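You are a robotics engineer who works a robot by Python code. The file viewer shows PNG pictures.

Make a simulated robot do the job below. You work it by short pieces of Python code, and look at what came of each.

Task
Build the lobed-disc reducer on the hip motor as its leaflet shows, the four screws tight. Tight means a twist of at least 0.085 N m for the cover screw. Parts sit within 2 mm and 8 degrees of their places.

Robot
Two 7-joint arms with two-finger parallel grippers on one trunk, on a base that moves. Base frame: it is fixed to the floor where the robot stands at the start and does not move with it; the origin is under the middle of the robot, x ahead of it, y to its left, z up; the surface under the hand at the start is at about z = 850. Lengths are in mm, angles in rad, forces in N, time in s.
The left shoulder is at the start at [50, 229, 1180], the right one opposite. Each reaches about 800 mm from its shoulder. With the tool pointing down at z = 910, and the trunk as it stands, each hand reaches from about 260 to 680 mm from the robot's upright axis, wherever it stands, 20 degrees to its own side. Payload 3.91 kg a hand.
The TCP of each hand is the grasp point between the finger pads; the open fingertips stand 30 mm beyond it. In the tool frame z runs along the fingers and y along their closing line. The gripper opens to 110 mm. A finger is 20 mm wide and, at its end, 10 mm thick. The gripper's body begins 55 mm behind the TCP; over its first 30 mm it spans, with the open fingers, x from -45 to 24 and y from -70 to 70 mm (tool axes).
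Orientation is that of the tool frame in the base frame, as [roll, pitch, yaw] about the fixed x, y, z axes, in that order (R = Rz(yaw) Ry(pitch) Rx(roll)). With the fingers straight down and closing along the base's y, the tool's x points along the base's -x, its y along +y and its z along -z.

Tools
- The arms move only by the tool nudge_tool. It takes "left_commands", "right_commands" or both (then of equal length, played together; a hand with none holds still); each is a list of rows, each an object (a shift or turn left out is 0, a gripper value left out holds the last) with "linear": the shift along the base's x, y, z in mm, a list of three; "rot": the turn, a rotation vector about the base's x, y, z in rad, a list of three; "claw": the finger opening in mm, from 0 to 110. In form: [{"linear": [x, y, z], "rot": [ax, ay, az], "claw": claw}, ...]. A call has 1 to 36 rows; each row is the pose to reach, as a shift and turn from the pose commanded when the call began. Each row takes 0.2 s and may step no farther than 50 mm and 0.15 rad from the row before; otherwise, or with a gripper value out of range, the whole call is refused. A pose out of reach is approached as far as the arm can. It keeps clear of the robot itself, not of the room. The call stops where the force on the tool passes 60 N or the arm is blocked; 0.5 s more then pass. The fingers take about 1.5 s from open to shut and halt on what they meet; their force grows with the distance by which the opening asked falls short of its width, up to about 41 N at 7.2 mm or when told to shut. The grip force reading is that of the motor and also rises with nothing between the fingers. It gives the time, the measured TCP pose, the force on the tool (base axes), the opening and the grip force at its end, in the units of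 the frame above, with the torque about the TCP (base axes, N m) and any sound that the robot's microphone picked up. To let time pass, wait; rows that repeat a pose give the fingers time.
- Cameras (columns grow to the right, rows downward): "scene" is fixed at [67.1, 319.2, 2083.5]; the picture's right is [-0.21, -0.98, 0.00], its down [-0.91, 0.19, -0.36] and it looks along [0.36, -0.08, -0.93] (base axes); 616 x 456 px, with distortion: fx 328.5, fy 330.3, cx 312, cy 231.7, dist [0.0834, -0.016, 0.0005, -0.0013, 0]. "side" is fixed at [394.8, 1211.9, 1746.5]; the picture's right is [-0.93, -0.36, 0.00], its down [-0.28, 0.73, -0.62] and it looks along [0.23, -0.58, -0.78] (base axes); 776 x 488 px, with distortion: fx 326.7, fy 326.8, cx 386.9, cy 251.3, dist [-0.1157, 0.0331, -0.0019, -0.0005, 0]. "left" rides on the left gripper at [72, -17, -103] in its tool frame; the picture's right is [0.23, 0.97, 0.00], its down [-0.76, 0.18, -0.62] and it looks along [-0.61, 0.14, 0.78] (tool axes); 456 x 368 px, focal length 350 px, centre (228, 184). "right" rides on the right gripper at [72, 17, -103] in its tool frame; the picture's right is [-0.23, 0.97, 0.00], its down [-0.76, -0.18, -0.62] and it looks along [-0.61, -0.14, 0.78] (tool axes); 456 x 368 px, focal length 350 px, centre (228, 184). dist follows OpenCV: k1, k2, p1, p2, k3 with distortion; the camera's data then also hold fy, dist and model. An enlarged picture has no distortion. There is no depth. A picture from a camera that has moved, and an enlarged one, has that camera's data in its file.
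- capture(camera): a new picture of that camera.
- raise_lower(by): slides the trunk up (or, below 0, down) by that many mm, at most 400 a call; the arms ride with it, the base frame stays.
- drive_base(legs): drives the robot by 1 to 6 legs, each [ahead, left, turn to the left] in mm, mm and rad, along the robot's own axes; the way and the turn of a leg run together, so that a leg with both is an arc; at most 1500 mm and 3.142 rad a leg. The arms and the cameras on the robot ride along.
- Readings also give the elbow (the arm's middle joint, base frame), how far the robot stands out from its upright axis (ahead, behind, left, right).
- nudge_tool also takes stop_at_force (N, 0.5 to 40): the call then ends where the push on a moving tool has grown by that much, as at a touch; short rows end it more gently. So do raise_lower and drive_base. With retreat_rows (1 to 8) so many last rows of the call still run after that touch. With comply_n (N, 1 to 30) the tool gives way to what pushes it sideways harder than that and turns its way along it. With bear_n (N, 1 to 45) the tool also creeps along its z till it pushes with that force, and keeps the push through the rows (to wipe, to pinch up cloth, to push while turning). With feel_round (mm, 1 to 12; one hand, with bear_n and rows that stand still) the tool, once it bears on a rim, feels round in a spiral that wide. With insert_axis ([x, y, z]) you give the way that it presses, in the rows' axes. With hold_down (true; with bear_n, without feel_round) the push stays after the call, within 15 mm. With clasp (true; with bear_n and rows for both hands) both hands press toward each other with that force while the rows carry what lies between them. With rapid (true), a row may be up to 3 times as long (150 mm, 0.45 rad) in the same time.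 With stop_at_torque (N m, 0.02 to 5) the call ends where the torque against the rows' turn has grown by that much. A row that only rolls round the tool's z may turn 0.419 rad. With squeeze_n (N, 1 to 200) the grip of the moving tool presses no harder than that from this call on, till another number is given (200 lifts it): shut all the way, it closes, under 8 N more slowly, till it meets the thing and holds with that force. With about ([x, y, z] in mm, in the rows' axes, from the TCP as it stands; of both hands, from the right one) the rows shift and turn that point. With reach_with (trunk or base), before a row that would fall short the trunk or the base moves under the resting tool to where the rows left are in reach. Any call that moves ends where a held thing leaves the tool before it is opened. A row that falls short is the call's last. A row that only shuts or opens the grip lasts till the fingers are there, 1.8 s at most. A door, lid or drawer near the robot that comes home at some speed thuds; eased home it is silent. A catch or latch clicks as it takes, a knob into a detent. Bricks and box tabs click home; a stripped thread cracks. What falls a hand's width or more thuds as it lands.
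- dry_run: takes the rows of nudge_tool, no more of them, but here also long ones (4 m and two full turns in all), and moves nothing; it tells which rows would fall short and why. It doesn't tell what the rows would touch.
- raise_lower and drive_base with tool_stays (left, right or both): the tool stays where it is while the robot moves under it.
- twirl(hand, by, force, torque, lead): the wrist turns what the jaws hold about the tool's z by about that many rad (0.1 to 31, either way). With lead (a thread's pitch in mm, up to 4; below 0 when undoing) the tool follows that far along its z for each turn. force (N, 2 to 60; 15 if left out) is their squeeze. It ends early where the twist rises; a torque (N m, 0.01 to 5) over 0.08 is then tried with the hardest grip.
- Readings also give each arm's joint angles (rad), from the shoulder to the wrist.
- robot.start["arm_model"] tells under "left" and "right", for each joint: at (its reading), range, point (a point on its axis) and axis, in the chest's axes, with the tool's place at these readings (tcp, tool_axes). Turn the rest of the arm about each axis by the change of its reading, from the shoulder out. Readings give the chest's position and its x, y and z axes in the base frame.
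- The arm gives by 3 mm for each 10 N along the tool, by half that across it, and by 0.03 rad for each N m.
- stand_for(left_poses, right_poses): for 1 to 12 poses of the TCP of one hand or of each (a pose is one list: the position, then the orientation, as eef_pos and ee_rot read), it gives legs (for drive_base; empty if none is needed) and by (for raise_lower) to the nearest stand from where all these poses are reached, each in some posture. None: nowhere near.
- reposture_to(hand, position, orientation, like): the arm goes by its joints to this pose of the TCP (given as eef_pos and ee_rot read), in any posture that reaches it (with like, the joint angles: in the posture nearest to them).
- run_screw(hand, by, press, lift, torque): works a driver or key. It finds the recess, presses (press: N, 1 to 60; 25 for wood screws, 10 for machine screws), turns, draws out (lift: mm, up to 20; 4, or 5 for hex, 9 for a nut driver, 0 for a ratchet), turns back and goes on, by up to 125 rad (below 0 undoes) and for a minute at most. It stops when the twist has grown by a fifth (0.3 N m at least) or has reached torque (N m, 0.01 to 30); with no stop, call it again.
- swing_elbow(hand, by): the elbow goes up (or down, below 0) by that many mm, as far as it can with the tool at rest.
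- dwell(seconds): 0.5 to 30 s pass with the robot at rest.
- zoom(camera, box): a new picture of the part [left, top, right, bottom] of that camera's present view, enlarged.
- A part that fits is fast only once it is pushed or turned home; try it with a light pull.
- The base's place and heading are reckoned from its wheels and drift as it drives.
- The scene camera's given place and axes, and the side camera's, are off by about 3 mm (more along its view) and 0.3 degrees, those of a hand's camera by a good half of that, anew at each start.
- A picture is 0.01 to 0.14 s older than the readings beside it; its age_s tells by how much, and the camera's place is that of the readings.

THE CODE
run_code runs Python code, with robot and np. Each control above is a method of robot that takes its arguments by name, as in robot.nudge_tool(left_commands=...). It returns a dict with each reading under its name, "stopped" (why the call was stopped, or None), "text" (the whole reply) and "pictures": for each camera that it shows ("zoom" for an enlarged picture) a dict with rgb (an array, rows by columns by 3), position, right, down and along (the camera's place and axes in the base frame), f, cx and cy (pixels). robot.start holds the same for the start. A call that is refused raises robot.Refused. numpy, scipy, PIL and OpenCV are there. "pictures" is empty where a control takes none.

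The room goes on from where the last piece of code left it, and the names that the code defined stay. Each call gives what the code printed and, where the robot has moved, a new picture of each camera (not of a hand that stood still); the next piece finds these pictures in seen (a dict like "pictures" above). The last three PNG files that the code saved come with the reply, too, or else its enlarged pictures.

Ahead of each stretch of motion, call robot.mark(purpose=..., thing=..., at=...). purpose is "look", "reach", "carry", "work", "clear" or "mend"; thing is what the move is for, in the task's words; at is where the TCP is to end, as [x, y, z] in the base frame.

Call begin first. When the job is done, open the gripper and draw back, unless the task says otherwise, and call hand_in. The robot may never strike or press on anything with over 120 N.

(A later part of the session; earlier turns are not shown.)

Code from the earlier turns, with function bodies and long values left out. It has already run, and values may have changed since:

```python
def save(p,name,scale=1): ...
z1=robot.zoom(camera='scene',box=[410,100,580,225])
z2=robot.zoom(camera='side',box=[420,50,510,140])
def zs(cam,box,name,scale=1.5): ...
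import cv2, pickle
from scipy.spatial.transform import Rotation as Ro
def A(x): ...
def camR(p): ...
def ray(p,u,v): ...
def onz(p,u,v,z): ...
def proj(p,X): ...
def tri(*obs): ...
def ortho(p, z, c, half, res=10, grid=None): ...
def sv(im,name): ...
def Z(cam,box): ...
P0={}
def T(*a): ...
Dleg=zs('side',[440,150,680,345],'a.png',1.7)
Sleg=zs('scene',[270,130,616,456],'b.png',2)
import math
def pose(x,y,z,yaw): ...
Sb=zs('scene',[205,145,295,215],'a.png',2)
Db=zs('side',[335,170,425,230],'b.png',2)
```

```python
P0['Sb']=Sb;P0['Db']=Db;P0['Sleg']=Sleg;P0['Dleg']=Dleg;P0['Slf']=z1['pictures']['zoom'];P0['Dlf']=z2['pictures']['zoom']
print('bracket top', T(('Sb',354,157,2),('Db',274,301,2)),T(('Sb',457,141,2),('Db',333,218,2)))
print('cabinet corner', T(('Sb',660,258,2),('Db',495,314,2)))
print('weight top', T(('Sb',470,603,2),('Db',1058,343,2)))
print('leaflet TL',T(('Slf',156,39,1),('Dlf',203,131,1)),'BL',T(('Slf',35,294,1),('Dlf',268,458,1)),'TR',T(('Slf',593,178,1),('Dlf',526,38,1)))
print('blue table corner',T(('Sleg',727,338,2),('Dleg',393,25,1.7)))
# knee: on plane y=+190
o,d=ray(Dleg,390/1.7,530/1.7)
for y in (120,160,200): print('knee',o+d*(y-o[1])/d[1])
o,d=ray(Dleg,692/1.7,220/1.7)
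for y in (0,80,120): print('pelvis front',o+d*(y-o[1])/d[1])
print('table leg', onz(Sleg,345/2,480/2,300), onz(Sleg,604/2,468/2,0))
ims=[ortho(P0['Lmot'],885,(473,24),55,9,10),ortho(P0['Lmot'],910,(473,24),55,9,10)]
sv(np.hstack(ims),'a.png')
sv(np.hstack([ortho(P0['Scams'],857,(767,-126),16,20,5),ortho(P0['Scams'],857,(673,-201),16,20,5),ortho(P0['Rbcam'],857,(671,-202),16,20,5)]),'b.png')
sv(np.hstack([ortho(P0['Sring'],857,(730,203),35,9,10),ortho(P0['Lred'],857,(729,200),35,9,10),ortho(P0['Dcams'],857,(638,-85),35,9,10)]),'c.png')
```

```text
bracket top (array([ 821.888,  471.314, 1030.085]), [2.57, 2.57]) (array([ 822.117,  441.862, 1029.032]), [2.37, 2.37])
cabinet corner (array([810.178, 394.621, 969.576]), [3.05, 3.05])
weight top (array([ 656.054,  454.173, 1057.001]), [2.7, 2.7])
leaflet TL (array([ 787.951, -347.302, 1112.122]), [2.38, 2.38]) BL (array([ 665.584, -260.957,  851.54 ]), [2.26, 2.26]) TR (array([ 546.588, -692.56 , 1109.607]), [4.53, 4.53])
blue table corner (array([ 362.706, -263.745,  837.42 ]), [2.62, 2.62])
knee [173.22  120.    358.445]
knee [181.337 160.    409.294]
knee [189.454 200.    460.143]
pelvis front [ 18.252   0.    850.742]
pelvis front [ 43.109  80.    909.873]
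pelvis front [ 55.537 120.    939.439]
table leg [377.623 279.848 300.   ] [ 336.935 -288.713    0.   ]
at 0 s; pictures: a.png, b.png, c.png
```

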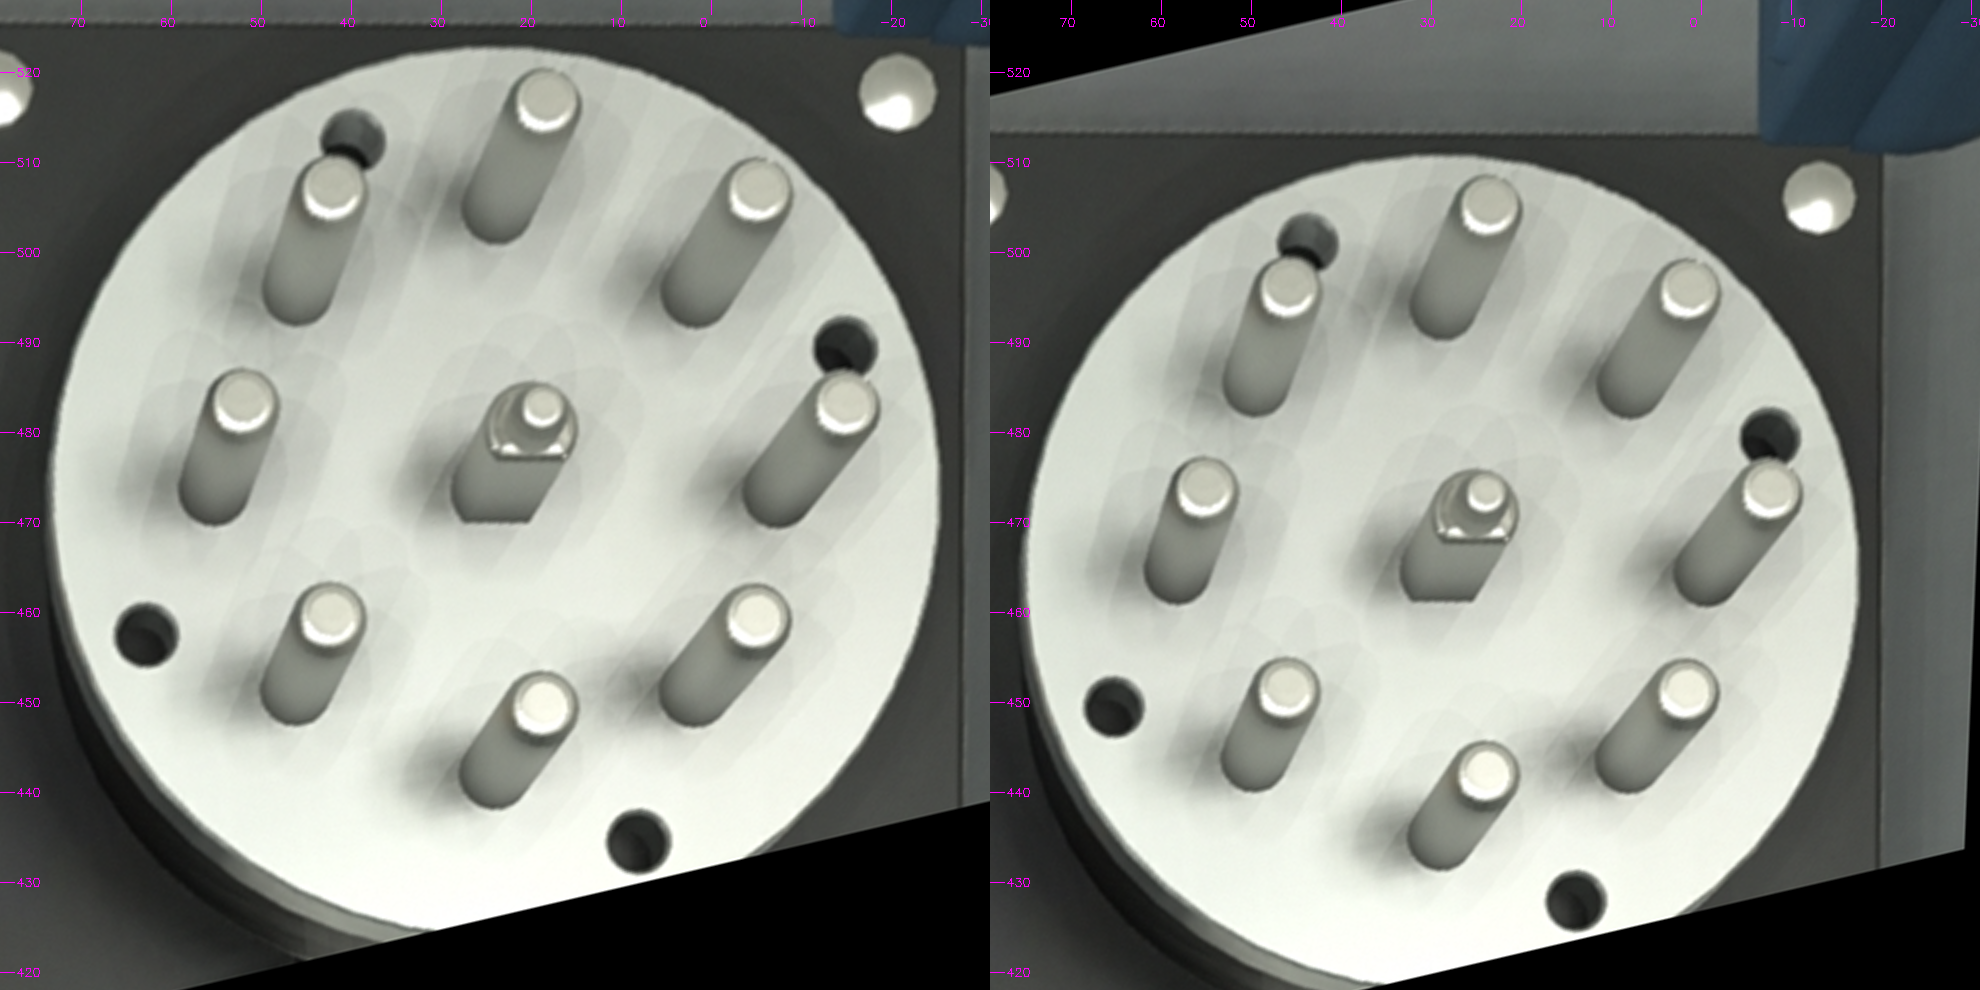

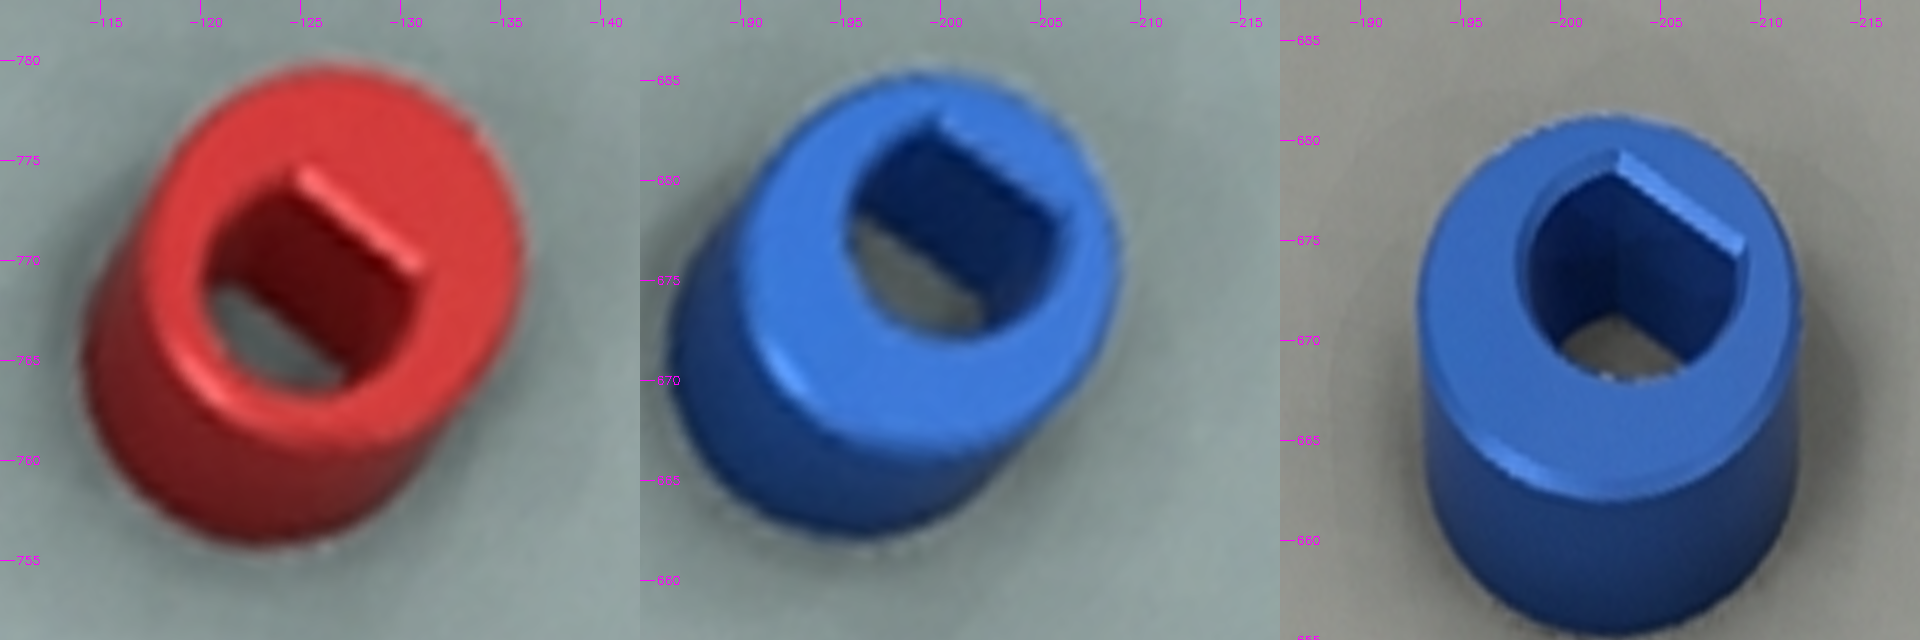

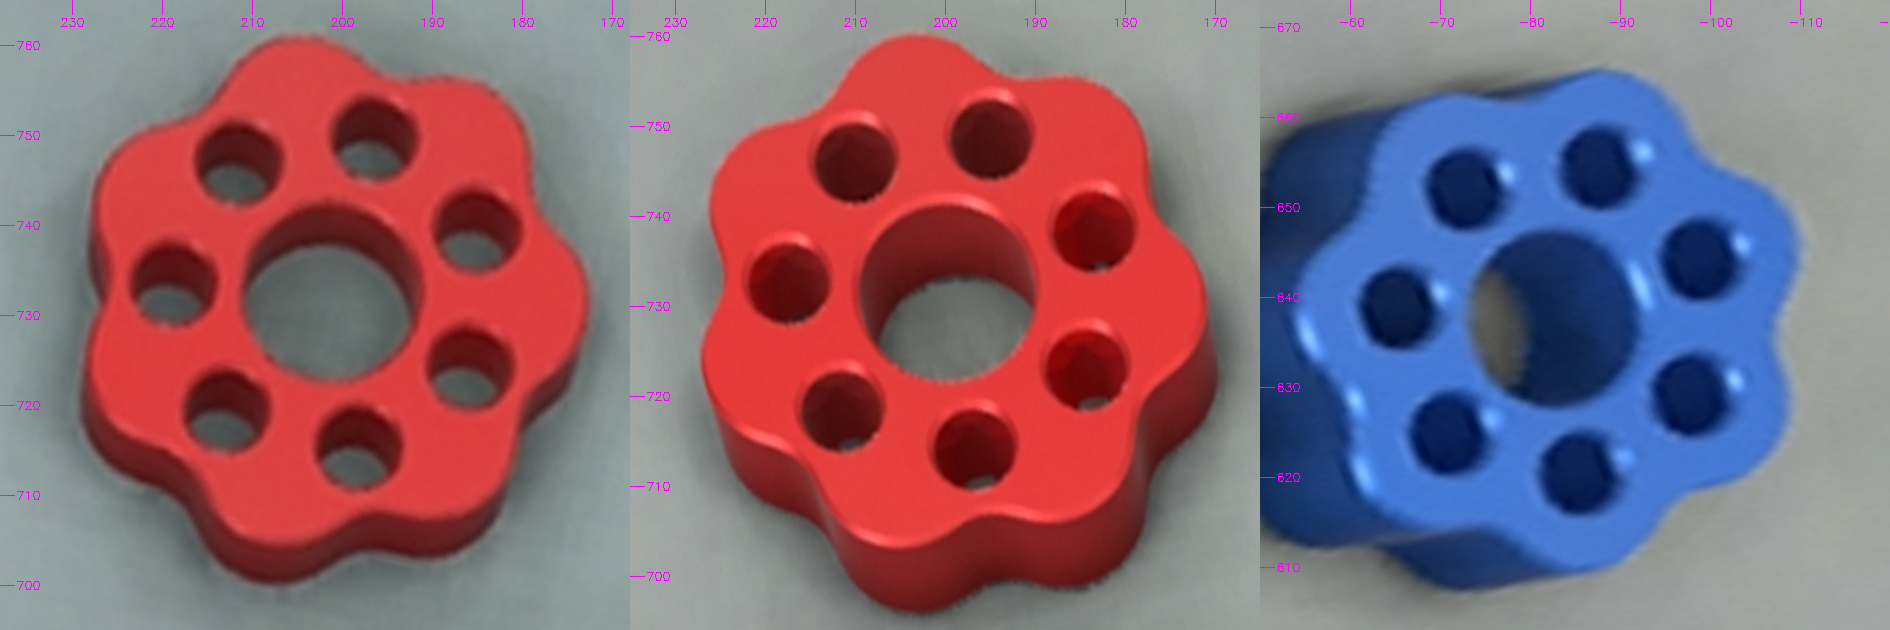

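```python
Dh=Z('side',[480,30,560,145])
def vert(p,y,c,half,res=4,grid=20):
    n=int(2*half*res); t=(np.arange(n)+.5)/res-half
    X=np.zeros((n,n,3));X[...,0]=c[0]-t[None,:];X[...,2]=c[1]-t[:,None];X[...,1]=y
    uv=proj(p,X).astype(np.float32)-0.5
    im=cv2.remap(np.ascontiguousarray(p['rgb']).astype(np.uint8),uv[...,0],uv[...,1],cv2.INTER_CUBIC).copy()
    for g in np.arange(np.ceil((c[1]-half)/grid)*grid,c[1]+half,grid):
        r=int((c[1]+half-g)*res); cv2.line(im,(0,r),(14,r),(255,0,255),1); cv2.putText(im,'%g'%g,(16,r+4),0,.4,(255,0,255),1)
    for g in np.arange(np.ceil((c[0]-half)/grid)*grid,c[0]+half,grid):
        r=int((c[0]+half-g)*res); cv2.line(im,(r,0),(r,n),(255,0,255),1); cv2.putText(im,'%g'%g,(r-12,26),0,.4,(255,0,255),1)
    return im
sv(vert(Dh,121,(400,1290),170,3),'a.png')
save(Dh,'b.png',2)
Sh=zs('scene',[420,150,520,225],'c.png',2)
```

```text
at 0 s; pictures: a.png, b.png, c.png
```

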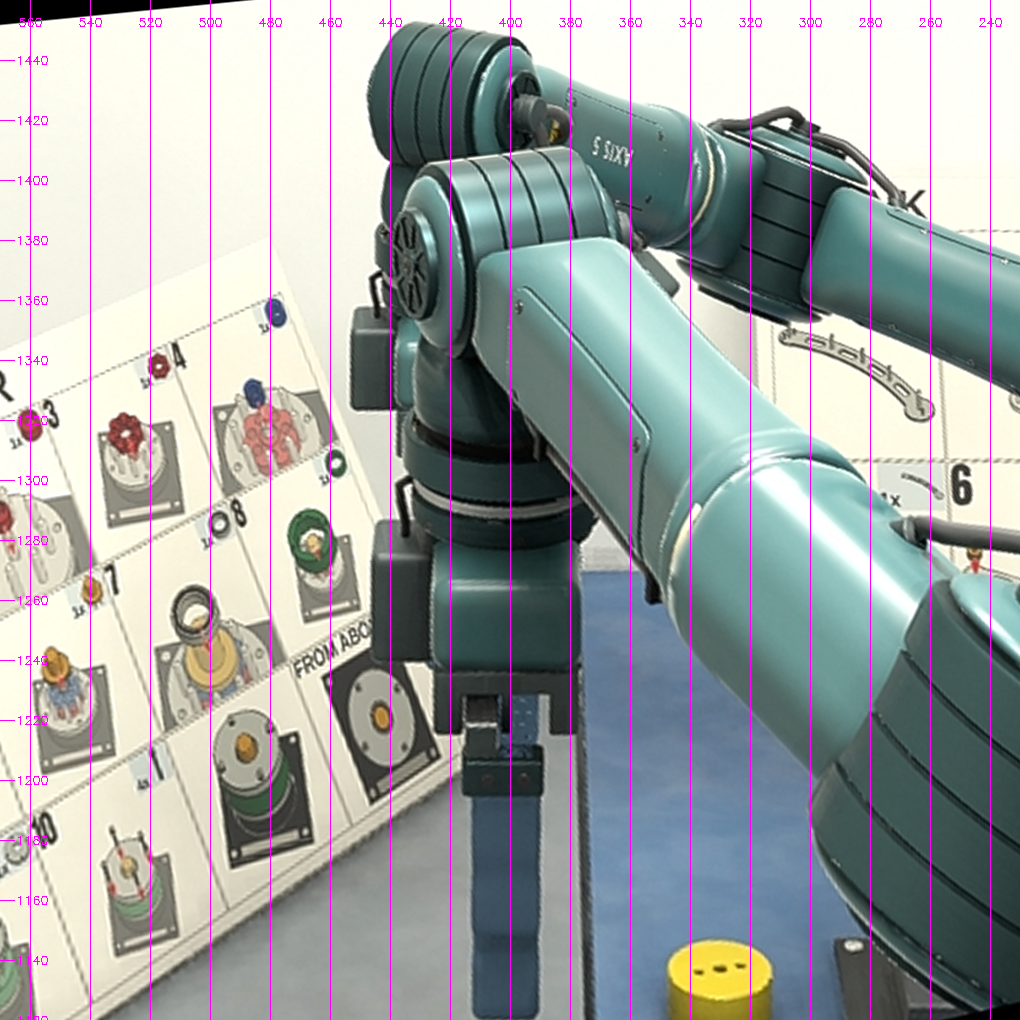

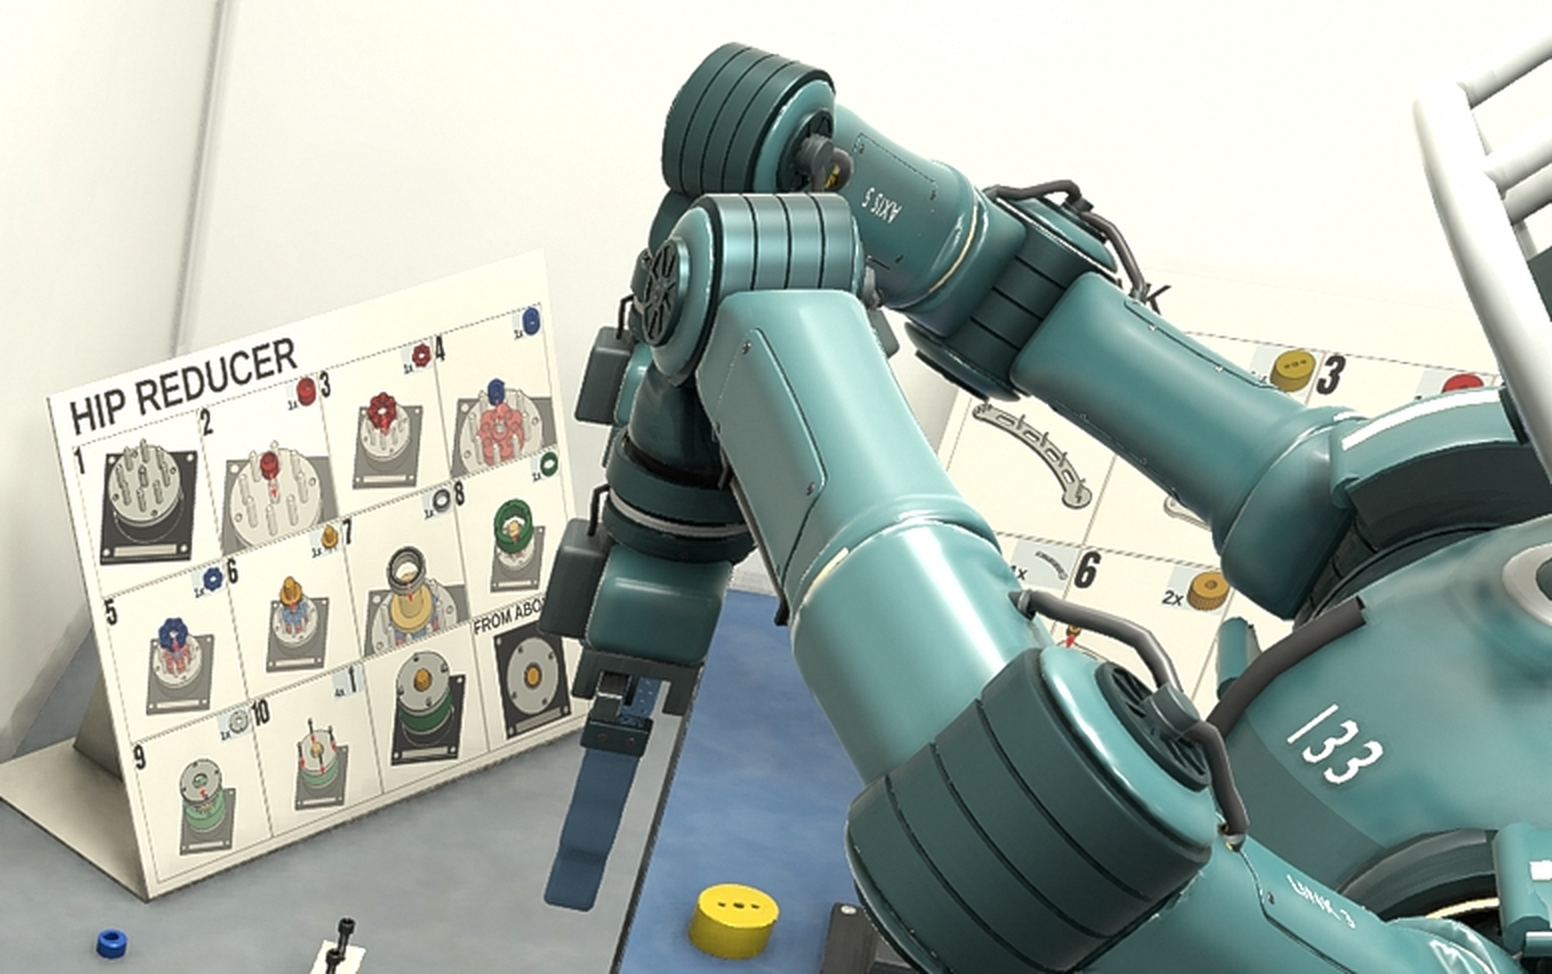

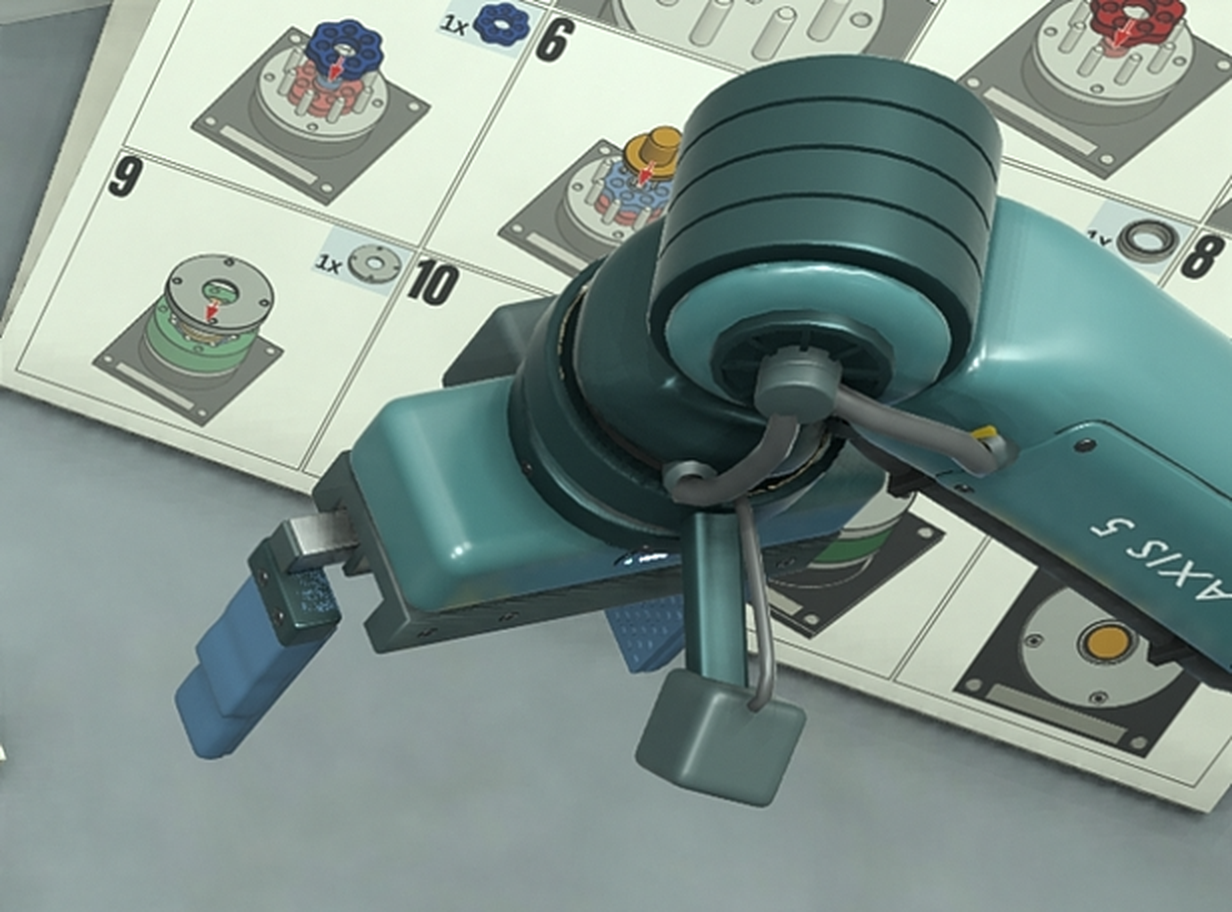

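```python
P0['Dhub2']=[Z('side',[457,190,481,213]) for i in range(3)]
ST={'r':robot.start}
def upd(r):
    for k,v in r.items():
        if k not in('pictures','text'): ST[k]=v
    return r
upd(robot.start)
def pos(h): return A(ST[h+'_eef_pos'])
def rot(h): return Ro.from_euler('xyz',ST[h+'_ee_rot'])
RD=Ro.from_matrix(np.diag([-1.,1,-1]))
def RY(yaw,tilt=0,roll=0):  # yaw deg ccw from default; tilt>0: fingers lean away from the camera side
    return Ro.from_euler('z',yaw,degrees=True)*Ro.from_euler('y',-tilt,degrees=True)*Ro.from_euler('x',roll,degrees=True)*RD
def ypr(R):
    e=(R*RD.inv()).as_euler('ZYX',degrees=True); return A([e[0],-e[1],e[2]])
def show(r=None,hands=('left','right')):
    if r is not None:
        print('t',r.get('time_s'),'stopped',r['stopped'])
        ex=[l for l in r['text'].split('\n') if not any(l.startswith(k) for k in('left_','right_','time_s','trunk','robot x','stands','chest'))]
        if ex: print(ex)
    for h in hands:
        print(h,pos(h),'ypr',ypr(rot(h)).round(2),'F',ST[h+'_ft_force'],'T',ST[h+'_ft_torque'],'w',ST[h+'_gripper_width'],'g',ST[h+'_grasp_force'],'q',np.round(ST[h+'_joint angles'],2),'el',ST[h+'_elbow'])
robot.mark(purpose='reach',thing='red cam',at=[574,-224,1141])
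r=upd(robot.drive_base(legs=[[150,0,0]]))
print(r['text'])
```

```text
time_s: 1.7
left_eef_pos: [546.6, 118.1, 1190.7]
left_ee_rot: [3.141, 0.001, -3.141]
left_ft_force: [-0.4, 0.3, 0.1]
left_ft_torque: [-0.01, 0.0, -0.04]
left_gripper_width: 110.1
left_grasp_force: 0.0
left_joint angles: [2.192, 0.595, -1.696, 1.768, -1.025, 1.693, -1.965]
left_elbow: [418.4, 385.5, 1333.6]
right_eef_pos: [571.4, -226.5, 1141.2]
right_ee_rot: [-3.141, -0.001, 3.138]
right_ft_force: [0.0, -0.1, -0.1]
right_ft_torque: [-0.02, -0.01, 0.02]
right_gripper_width: 109.8
right_grasp_force: 0.1
right_joint angles: [1.646, 0.845, -1.173, 1.829, -1.393, 1.995, -2.108]
right_elbow: [413.9, -450.3, 1203.8]
trunk travel left (down, up): [-400.0, 103.0]
robot x, y, heading: [143.5, 1.5, -0.007]
stands out: [472.0, 295.0, 448.0, 519.0]
chest position: [147.5, -1.3, 1179.5]
chest axes: [[1.0, -0.0021, -0.0005], [0.0021, 1.0, 0.0], [0.0005, 0.0, 1.0]]
at 2 s; pictures: scene, right, left, side, 051_zoom.png, 052_zoom.png, 053_zoom.png
```

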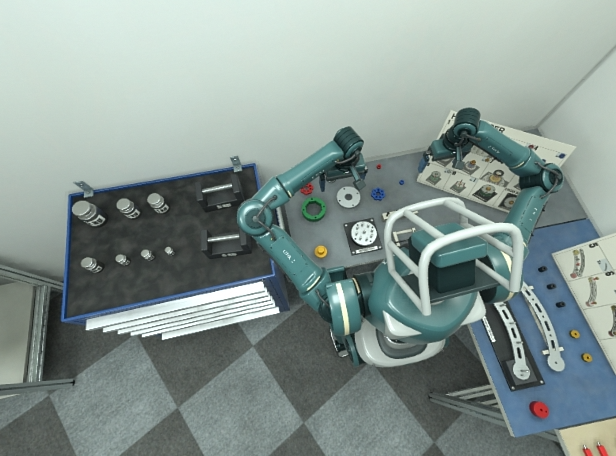

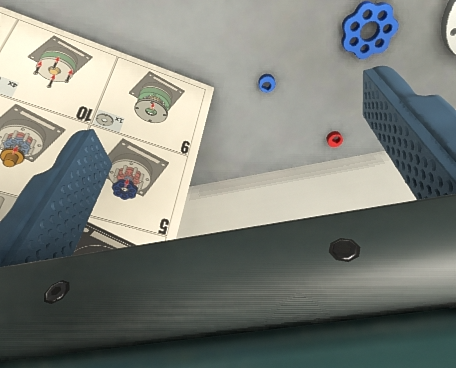

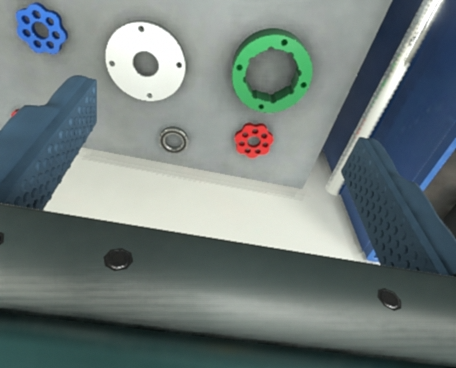

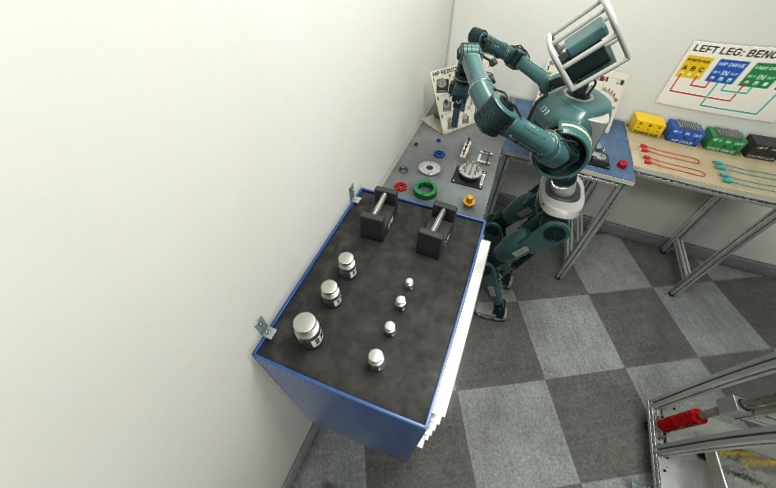

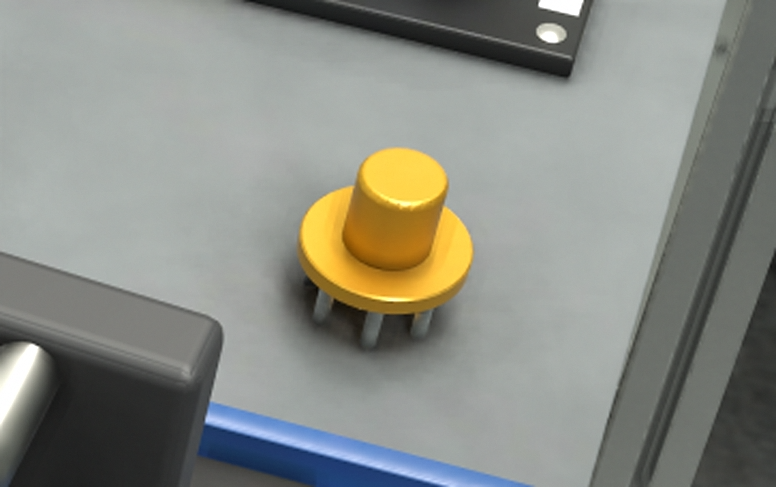

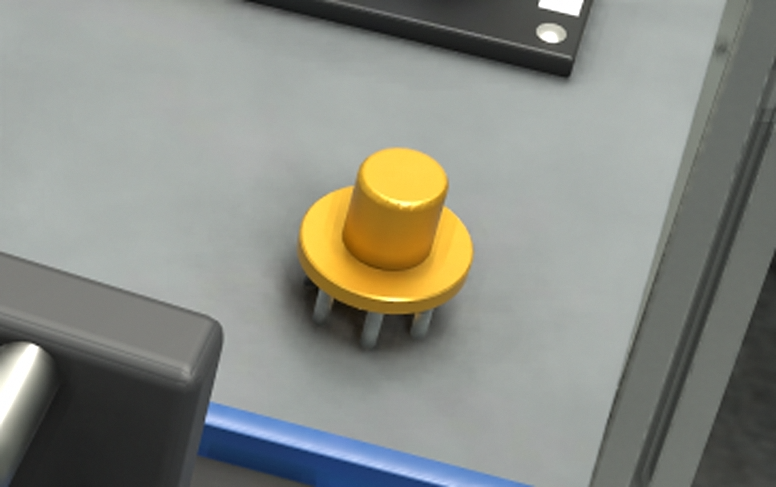

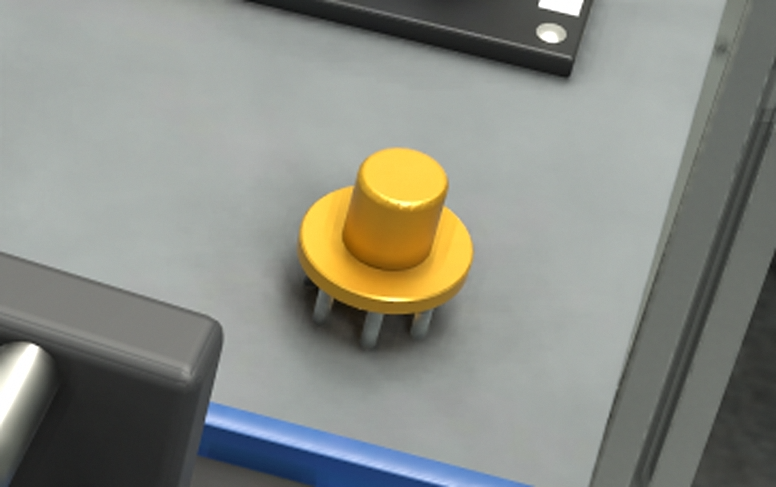

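```python
def ZA(cam,X,r,full=None):
    # zoom round a 3D point with radius r mm
    p=full if full is not None else robot.capture(camera=cam)['pictures'][cam]
    if cam in('scene','side'):
        q=(A(X)-A(p['position']))@camR(p)
        K=A([[p['f'],0,p['cx']],[0,p.get('fy',p['f']),p['cy']],[0,0,1]])
        u,v=cv2.projectPoints(q[None],np.zeros(3),np.zeros(3),K,A(p['dist']))[0].ravel()
    else:
        u,v=proj(p,X); q=(A(X)-A(p['position']))@camR(p)
    h=p['f']*r/q[2]; H,W=p['rgb'].shape[:2]
    box=[max(0,u-h),max(0,v-h),min(W,u+h),min(H,v+h)]
    return Z(cam,box)
P1={}
P1['Rrcam']=ZA('right',(765,-127,857),22);P1['Rbcam']=ZA('right',(671,-202,857),22);P1['Rbdisc']=ZA('right',(639,-87,857),36)
P1['Lbdisc']=ZA('left',(639,-87,857),36);P1['Lred']=ZA('left',(729,200,857),36);P1['Lring']=ZA('left',(624,192,870),58);P1['Lcov']=ZA('left',(650,37,857),56);P1['Lbear']=ZA('left',(756,86,855),26)
P1['Smot']=ZA('scene',(473,24,885),80);P1['Sbdisc']=ZA('scene',(639,-87,857),60);P1['Scov']=ZA('scene',(650,37,857),70);P1['Sring']=ZA('scene',(624,192,870),70)
P1['left']=seen['left'];P1['right']=seen['right']
sv(np.hstack([ortho(P1['Rrcam'],858,(765,-127),16,20,5),ortho(P1['Rbcam'],858,(671,-202),16,20,5),ortho(P0['Rbcam'],858,(671,-202),16,20,5)]),'a.png')
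sv(np.hstack([ortho(P1['Rbdisc'],857.5,(638,-87),35,9,10),ortho(P1['Lbdisc'],857.5,(638,-87),35,9,10),ortho(P1['Lred'],857.5,(729,200),35,9,10)]),'b.png')
sv(np.hstack([ortho(P1['Lring'],875,(624,192),55,6,10),ortho(P1['Lcov'],858,(650,37),55,6,10),ortho(P1['Lbear'],855,(756,86),27.5,12,10)]),'c.png')
```

```text
at 2 s; pictures: a.png, b.png, c.png
```

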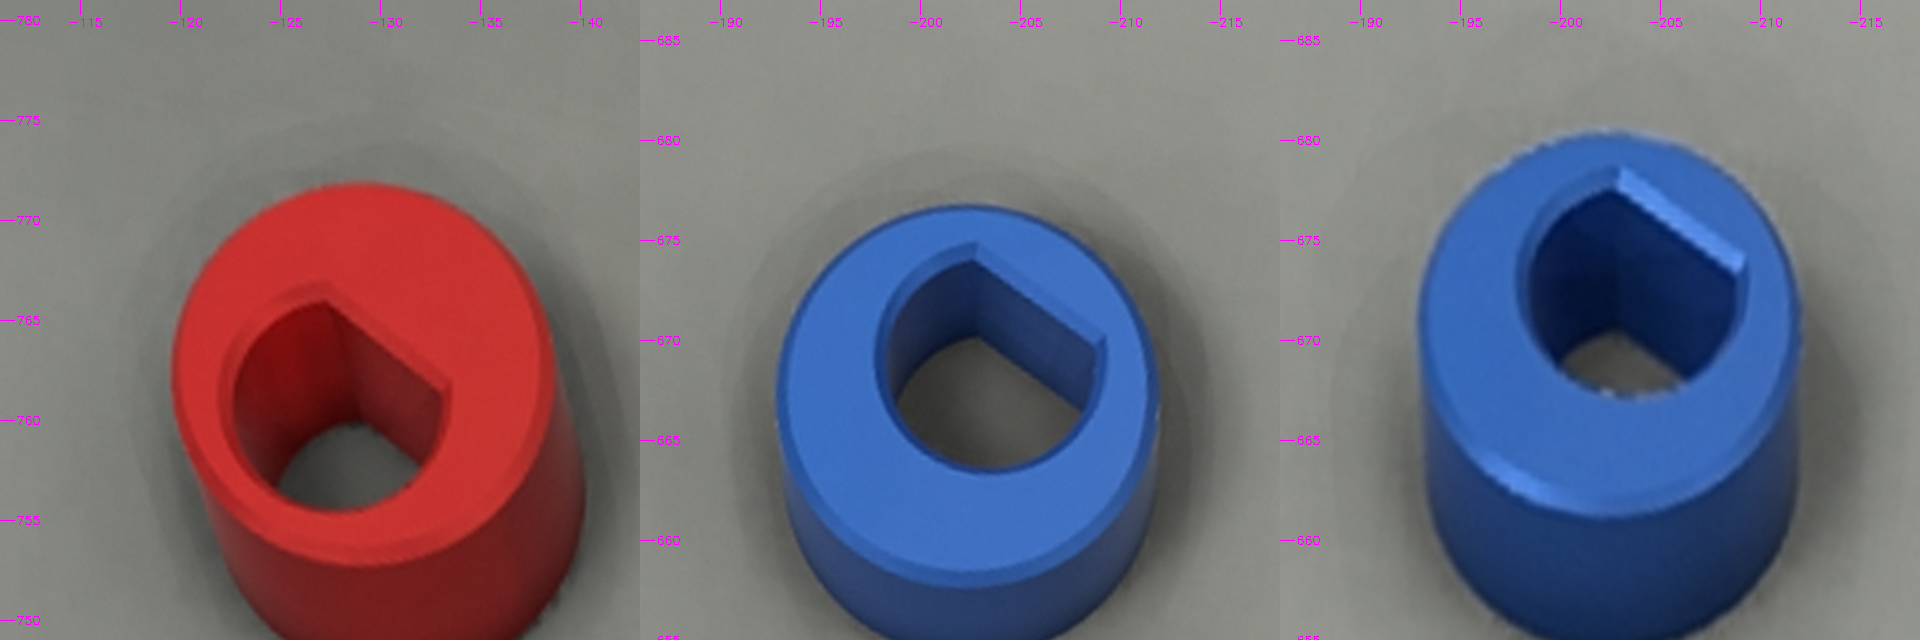

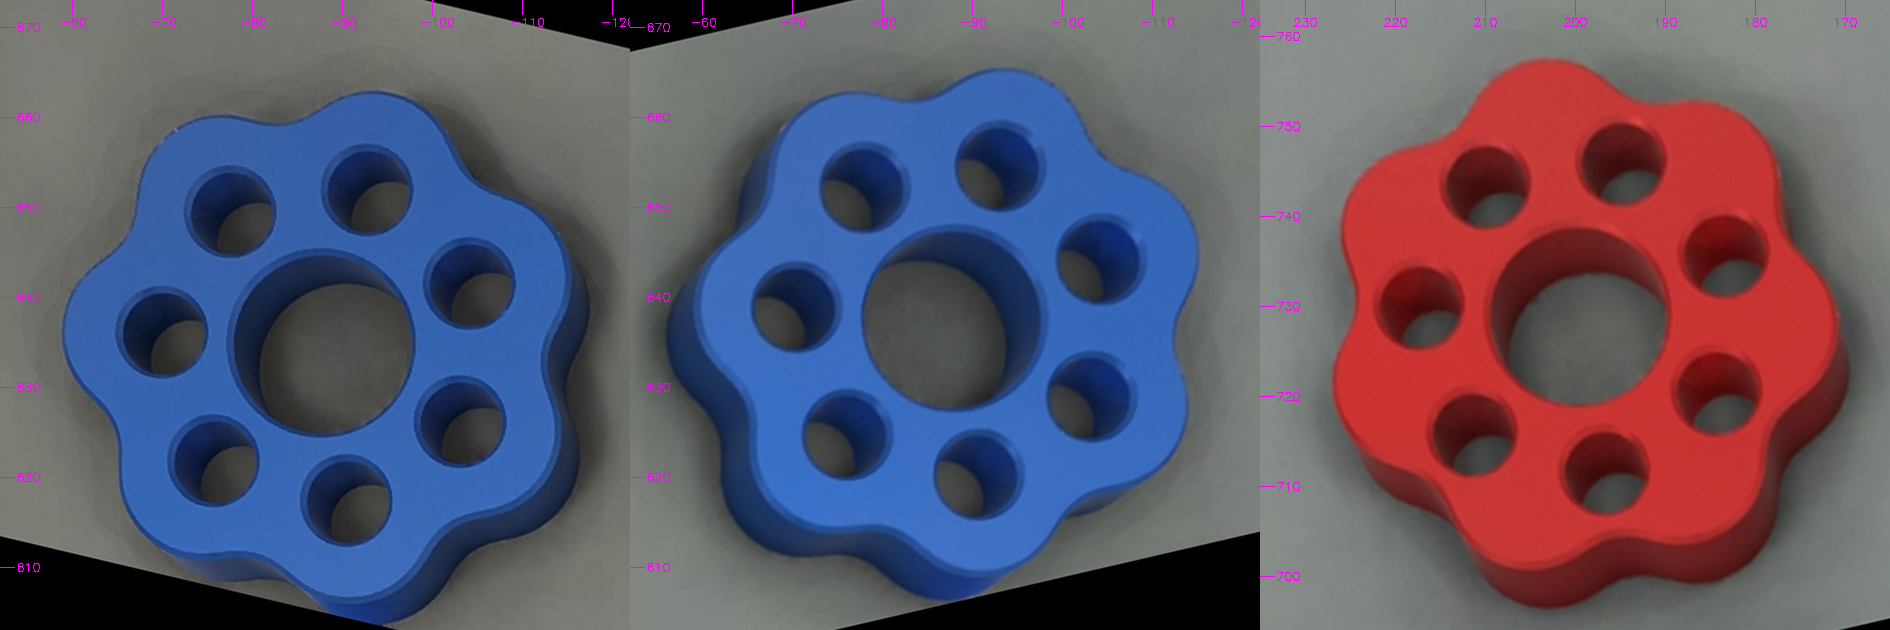

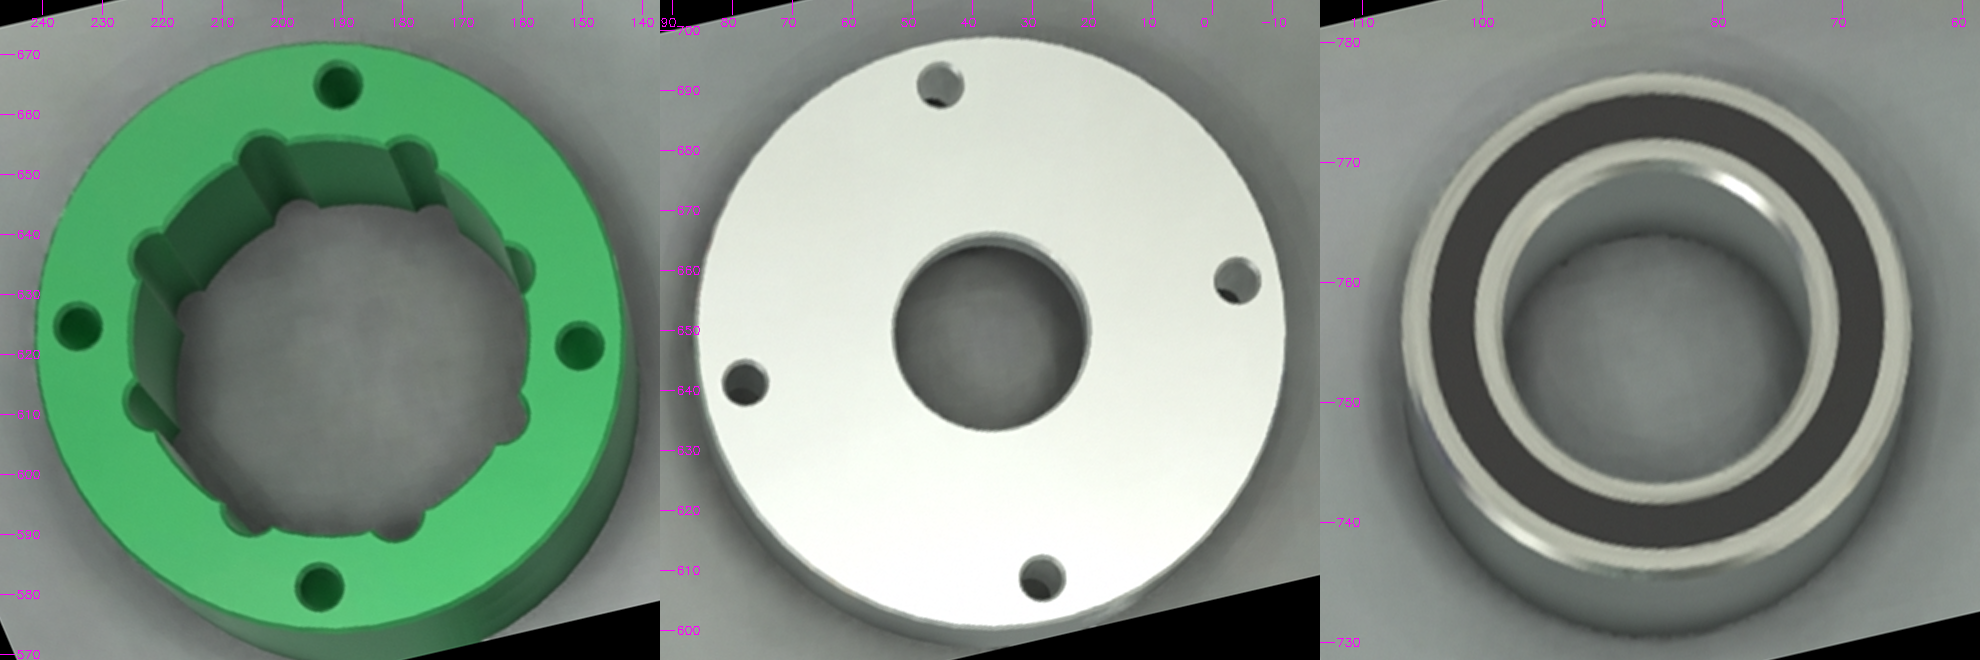

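```python
from scipy.ndimage import gaussian_filter1d, map_coordinates
def plan(h,wps,n=None,v=44,w=0.135,blend=0.8,ease=1.5,p0=None,R0=None):
    # wps: list of (pos, Rotation or None, claw or None); smooth rows relative to the present pose
    p0=pos(h) if p0 is None else p0; R0=rot(h) if R0 is None else R0
    Ps=[p0];Rs=[R0];Cs=[None]
    for wp in wps:
        Ps.append(A(wp[0]));Rs.append(wp[1] if len(wp)>1 and wp[1] is not None else Rs[-1]);Cs.append(wp[2] if len(wp)>2 else None)
    rv=[np.zeros(3)]
    for R in Rs[1:]:
        x=(R*R0.inv()).as_rotvec(); a=np.linalg.norm(x)
        if a>1e-6:
            y=x*(1-2*np.pi/a)
            if np.linalg.norm(y-rv[-1])<np.linalg.norm(x-rv[-1]): x=y
        rv.append(x)
    Q=np.hstack([A(Ps)-p0,A(rv)])
    seg=[max(np.linalg.norm(b[:3]-a[:3])/v,np.linalg.norm(b[3:]-a[3:])/w,1e-3) for a,b in zip(Q,Q[1:])]
    s=np.r_[0,np.cumsum(seg)];Ltot=s[-1]
    sd=np.linspace(0,Ltot,801);Qd=np.stack([np.interp(sd,s,Q[:,i]) for i in range(6)],1)
    if len(wps)>1 and blend>0:
        sg=min(blend*0.5/Ltot*800,120)
        ext=np.vstack([2*Qd[0]-Qd[:0:-1],Qd,2*Qd[-1]-Qd[-2::-1]])
        Qd=gaussian_filter1d(ext,sg,axis=0)[800:1601]
    nmin=int(np.ceil(Ltot+min(ease,Ltot)))
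    n=max(n or 0,nmin,1)
    ta=min(n/2,max(ease,(n-Ltot)/2 if n>nmin else ease)); 
    t=np.arange(1,n+1.0)
    vv=Ltot/(n-ta)
    sv_=np.where(t<ta,vv*t*t/(2*ta),np.where(t>n-ta,Ltot-vv*(n-t)**2/(2*ta),vv*(t-ta/2)))
    rows=[]
    for x in sv_:
        q=[float(np.interp(x,sd,Qd[:,i])) for i in range(6)]
        row={'linear':q[:3],'rot':q[3:]}
        k=min(int(np.searchsorted(s,x-1e-9)),len(Cs)-1)
        cl=[c for c in Cs[:k+1] if c is not None]
        if cl: row['claw']=float(cl[-1])
        rows.append(row)
    return rows
def plan2(L=None,R=None,**kw):
    d={}
    if L: d['left']=plan('left',L,**kw)
    if R: d['right']=plan('right',R,**kw)
    n=max(len(x) for x in d.values())
    kw=dict(kw);kw['n']=n
    if L: d['left']=plan('left',L,**kw)
    if R: d['right']=plan('right',R,**kw)
    return {k+'_commands':x for k,x in d.items()}
LOG=[]
def nudge(**kw):
    r=upd(robot.nudge_tool(**kw)); LOG.append({k:v for k,v in r.items() if k!='pictures'})
    show(r,[h for h in('left','right') if h+'_commands' in kw]); return r
c=plan2(L=[((700,195,1000),RY(-4),76),((727,199.4,915),RY(-4),76)],R=[((735,-135,975),RY(0,4),36),((760,-129,915),RY(0,4),36)])
print(len(c['left_commands'])); print(robot.dry_run(**c)['text'])
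for x in c['right_commands']: print(np.round(x['linear'],1),np.round(x['rot'],3),x.get('claw'))
print('table rear edge in right cam',onz(P1['right'],300,171,847.5),onz(P1['right'],380,152,847.5))
```

```text
10
every row is in reach
[ 8.1  4.5 -8.2] [ 0.    -0.004  0.   ] 36.0
[ 30.3  17.  -30.8] [ 0.    -0.013  0.001] 36.0
[ 54.6  30.5 -55.5] [ 0.    -0.024  0.001] 36.0
[ 78.9  44.1 -80.1] [ 0.    -0.034  0.002] 36.0
[ 103.1   57.7 -104.8] [ 0.    -0.045  0.002] 36.0
[ 127.4   71.2 -129.4] [ 0.    -0.055  0.003] 36.0
[ 151.3   84.4 -154.4] [ 0.    -0.065  0.003] 36.0
[ 170.5   92.9 -183.8] [ 0.    -0.07   0.004] 36.0
[ 183.9   96.4 -214.8] [ 0.    -0.071  0.004] 36.0
[ 188.6   97.5 -226.2] [ 0.    -0.071  0.004] 36.0
table rear edge in right cam [ 807.931 -177.59   847.5  ] [800.874 -68.833 847.5  ]
at 2 s; pictures: scene, side
```

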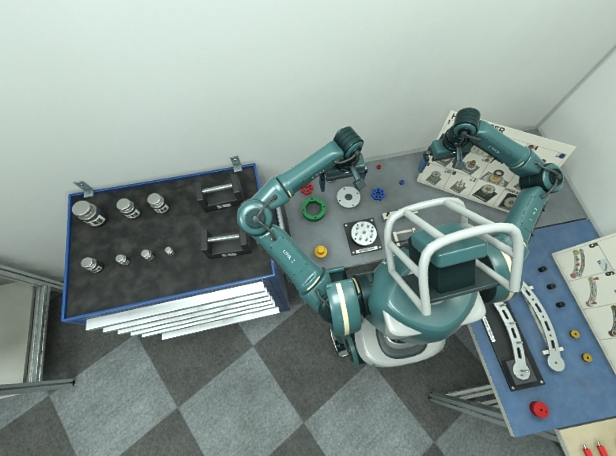

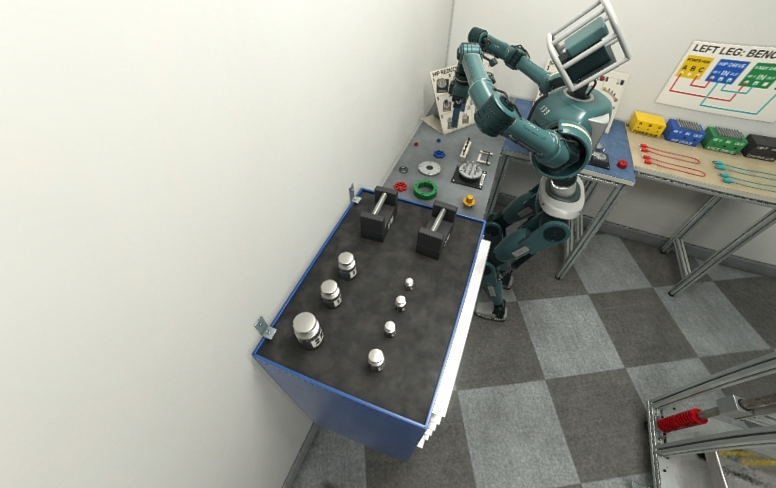

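```python
robot.mark(purpose='reach',thing='red cam',at=[760,-129,915])
r=nudge(**c)
P2={}
P2['Rrcam']=ZA('right',(762,-129,857),17);P2['Lred']=ZA('left',(729,200,857),36)
P2['right']=robot.capture(camera='right')['pictures']['right'];P2['left']=robot.capture(camera='left')['pictures']['left']
sv(np.hstack([ortho(P2['Rrcam'],858,(762,-129),16,20,5),ortho(P2['Lred'],857.5,(729,200),35.56,9,10)]),'a.png')
```

```text
t 4.1 stopped None
["left joints allow a turn about the tool's z of: [0.349, -5.76]", "right joints allow a turn about the tool's z of: [5.411, -0.524]"]
left [728.1 199.2 915.3] ypr [-3.93  0.34 -0.15] F [-0.9, 0.1, -0.6] T [0.02, -0.01, 0.01] w 75.8 g 0.1 q [ 1.6   0.48 -1.9   1.14 -1.41  1.29 -2.58] el [482.1, 354.0, 1183.7]
right [ 760.7 -129.   915.3] ypr [-0.21  4.01 -0.26] F [1.3, -0.2, -0.7] T [-0.04, 0.03, 0.03] w 35.9 g 0.0 q [ 1.44  0.26 -1.58  0.91 -1.69  1.4  -2.48] el [498.8, -292.3, 1140.7]
at 4 s; pictures: scene, right, left, side, a.png
```

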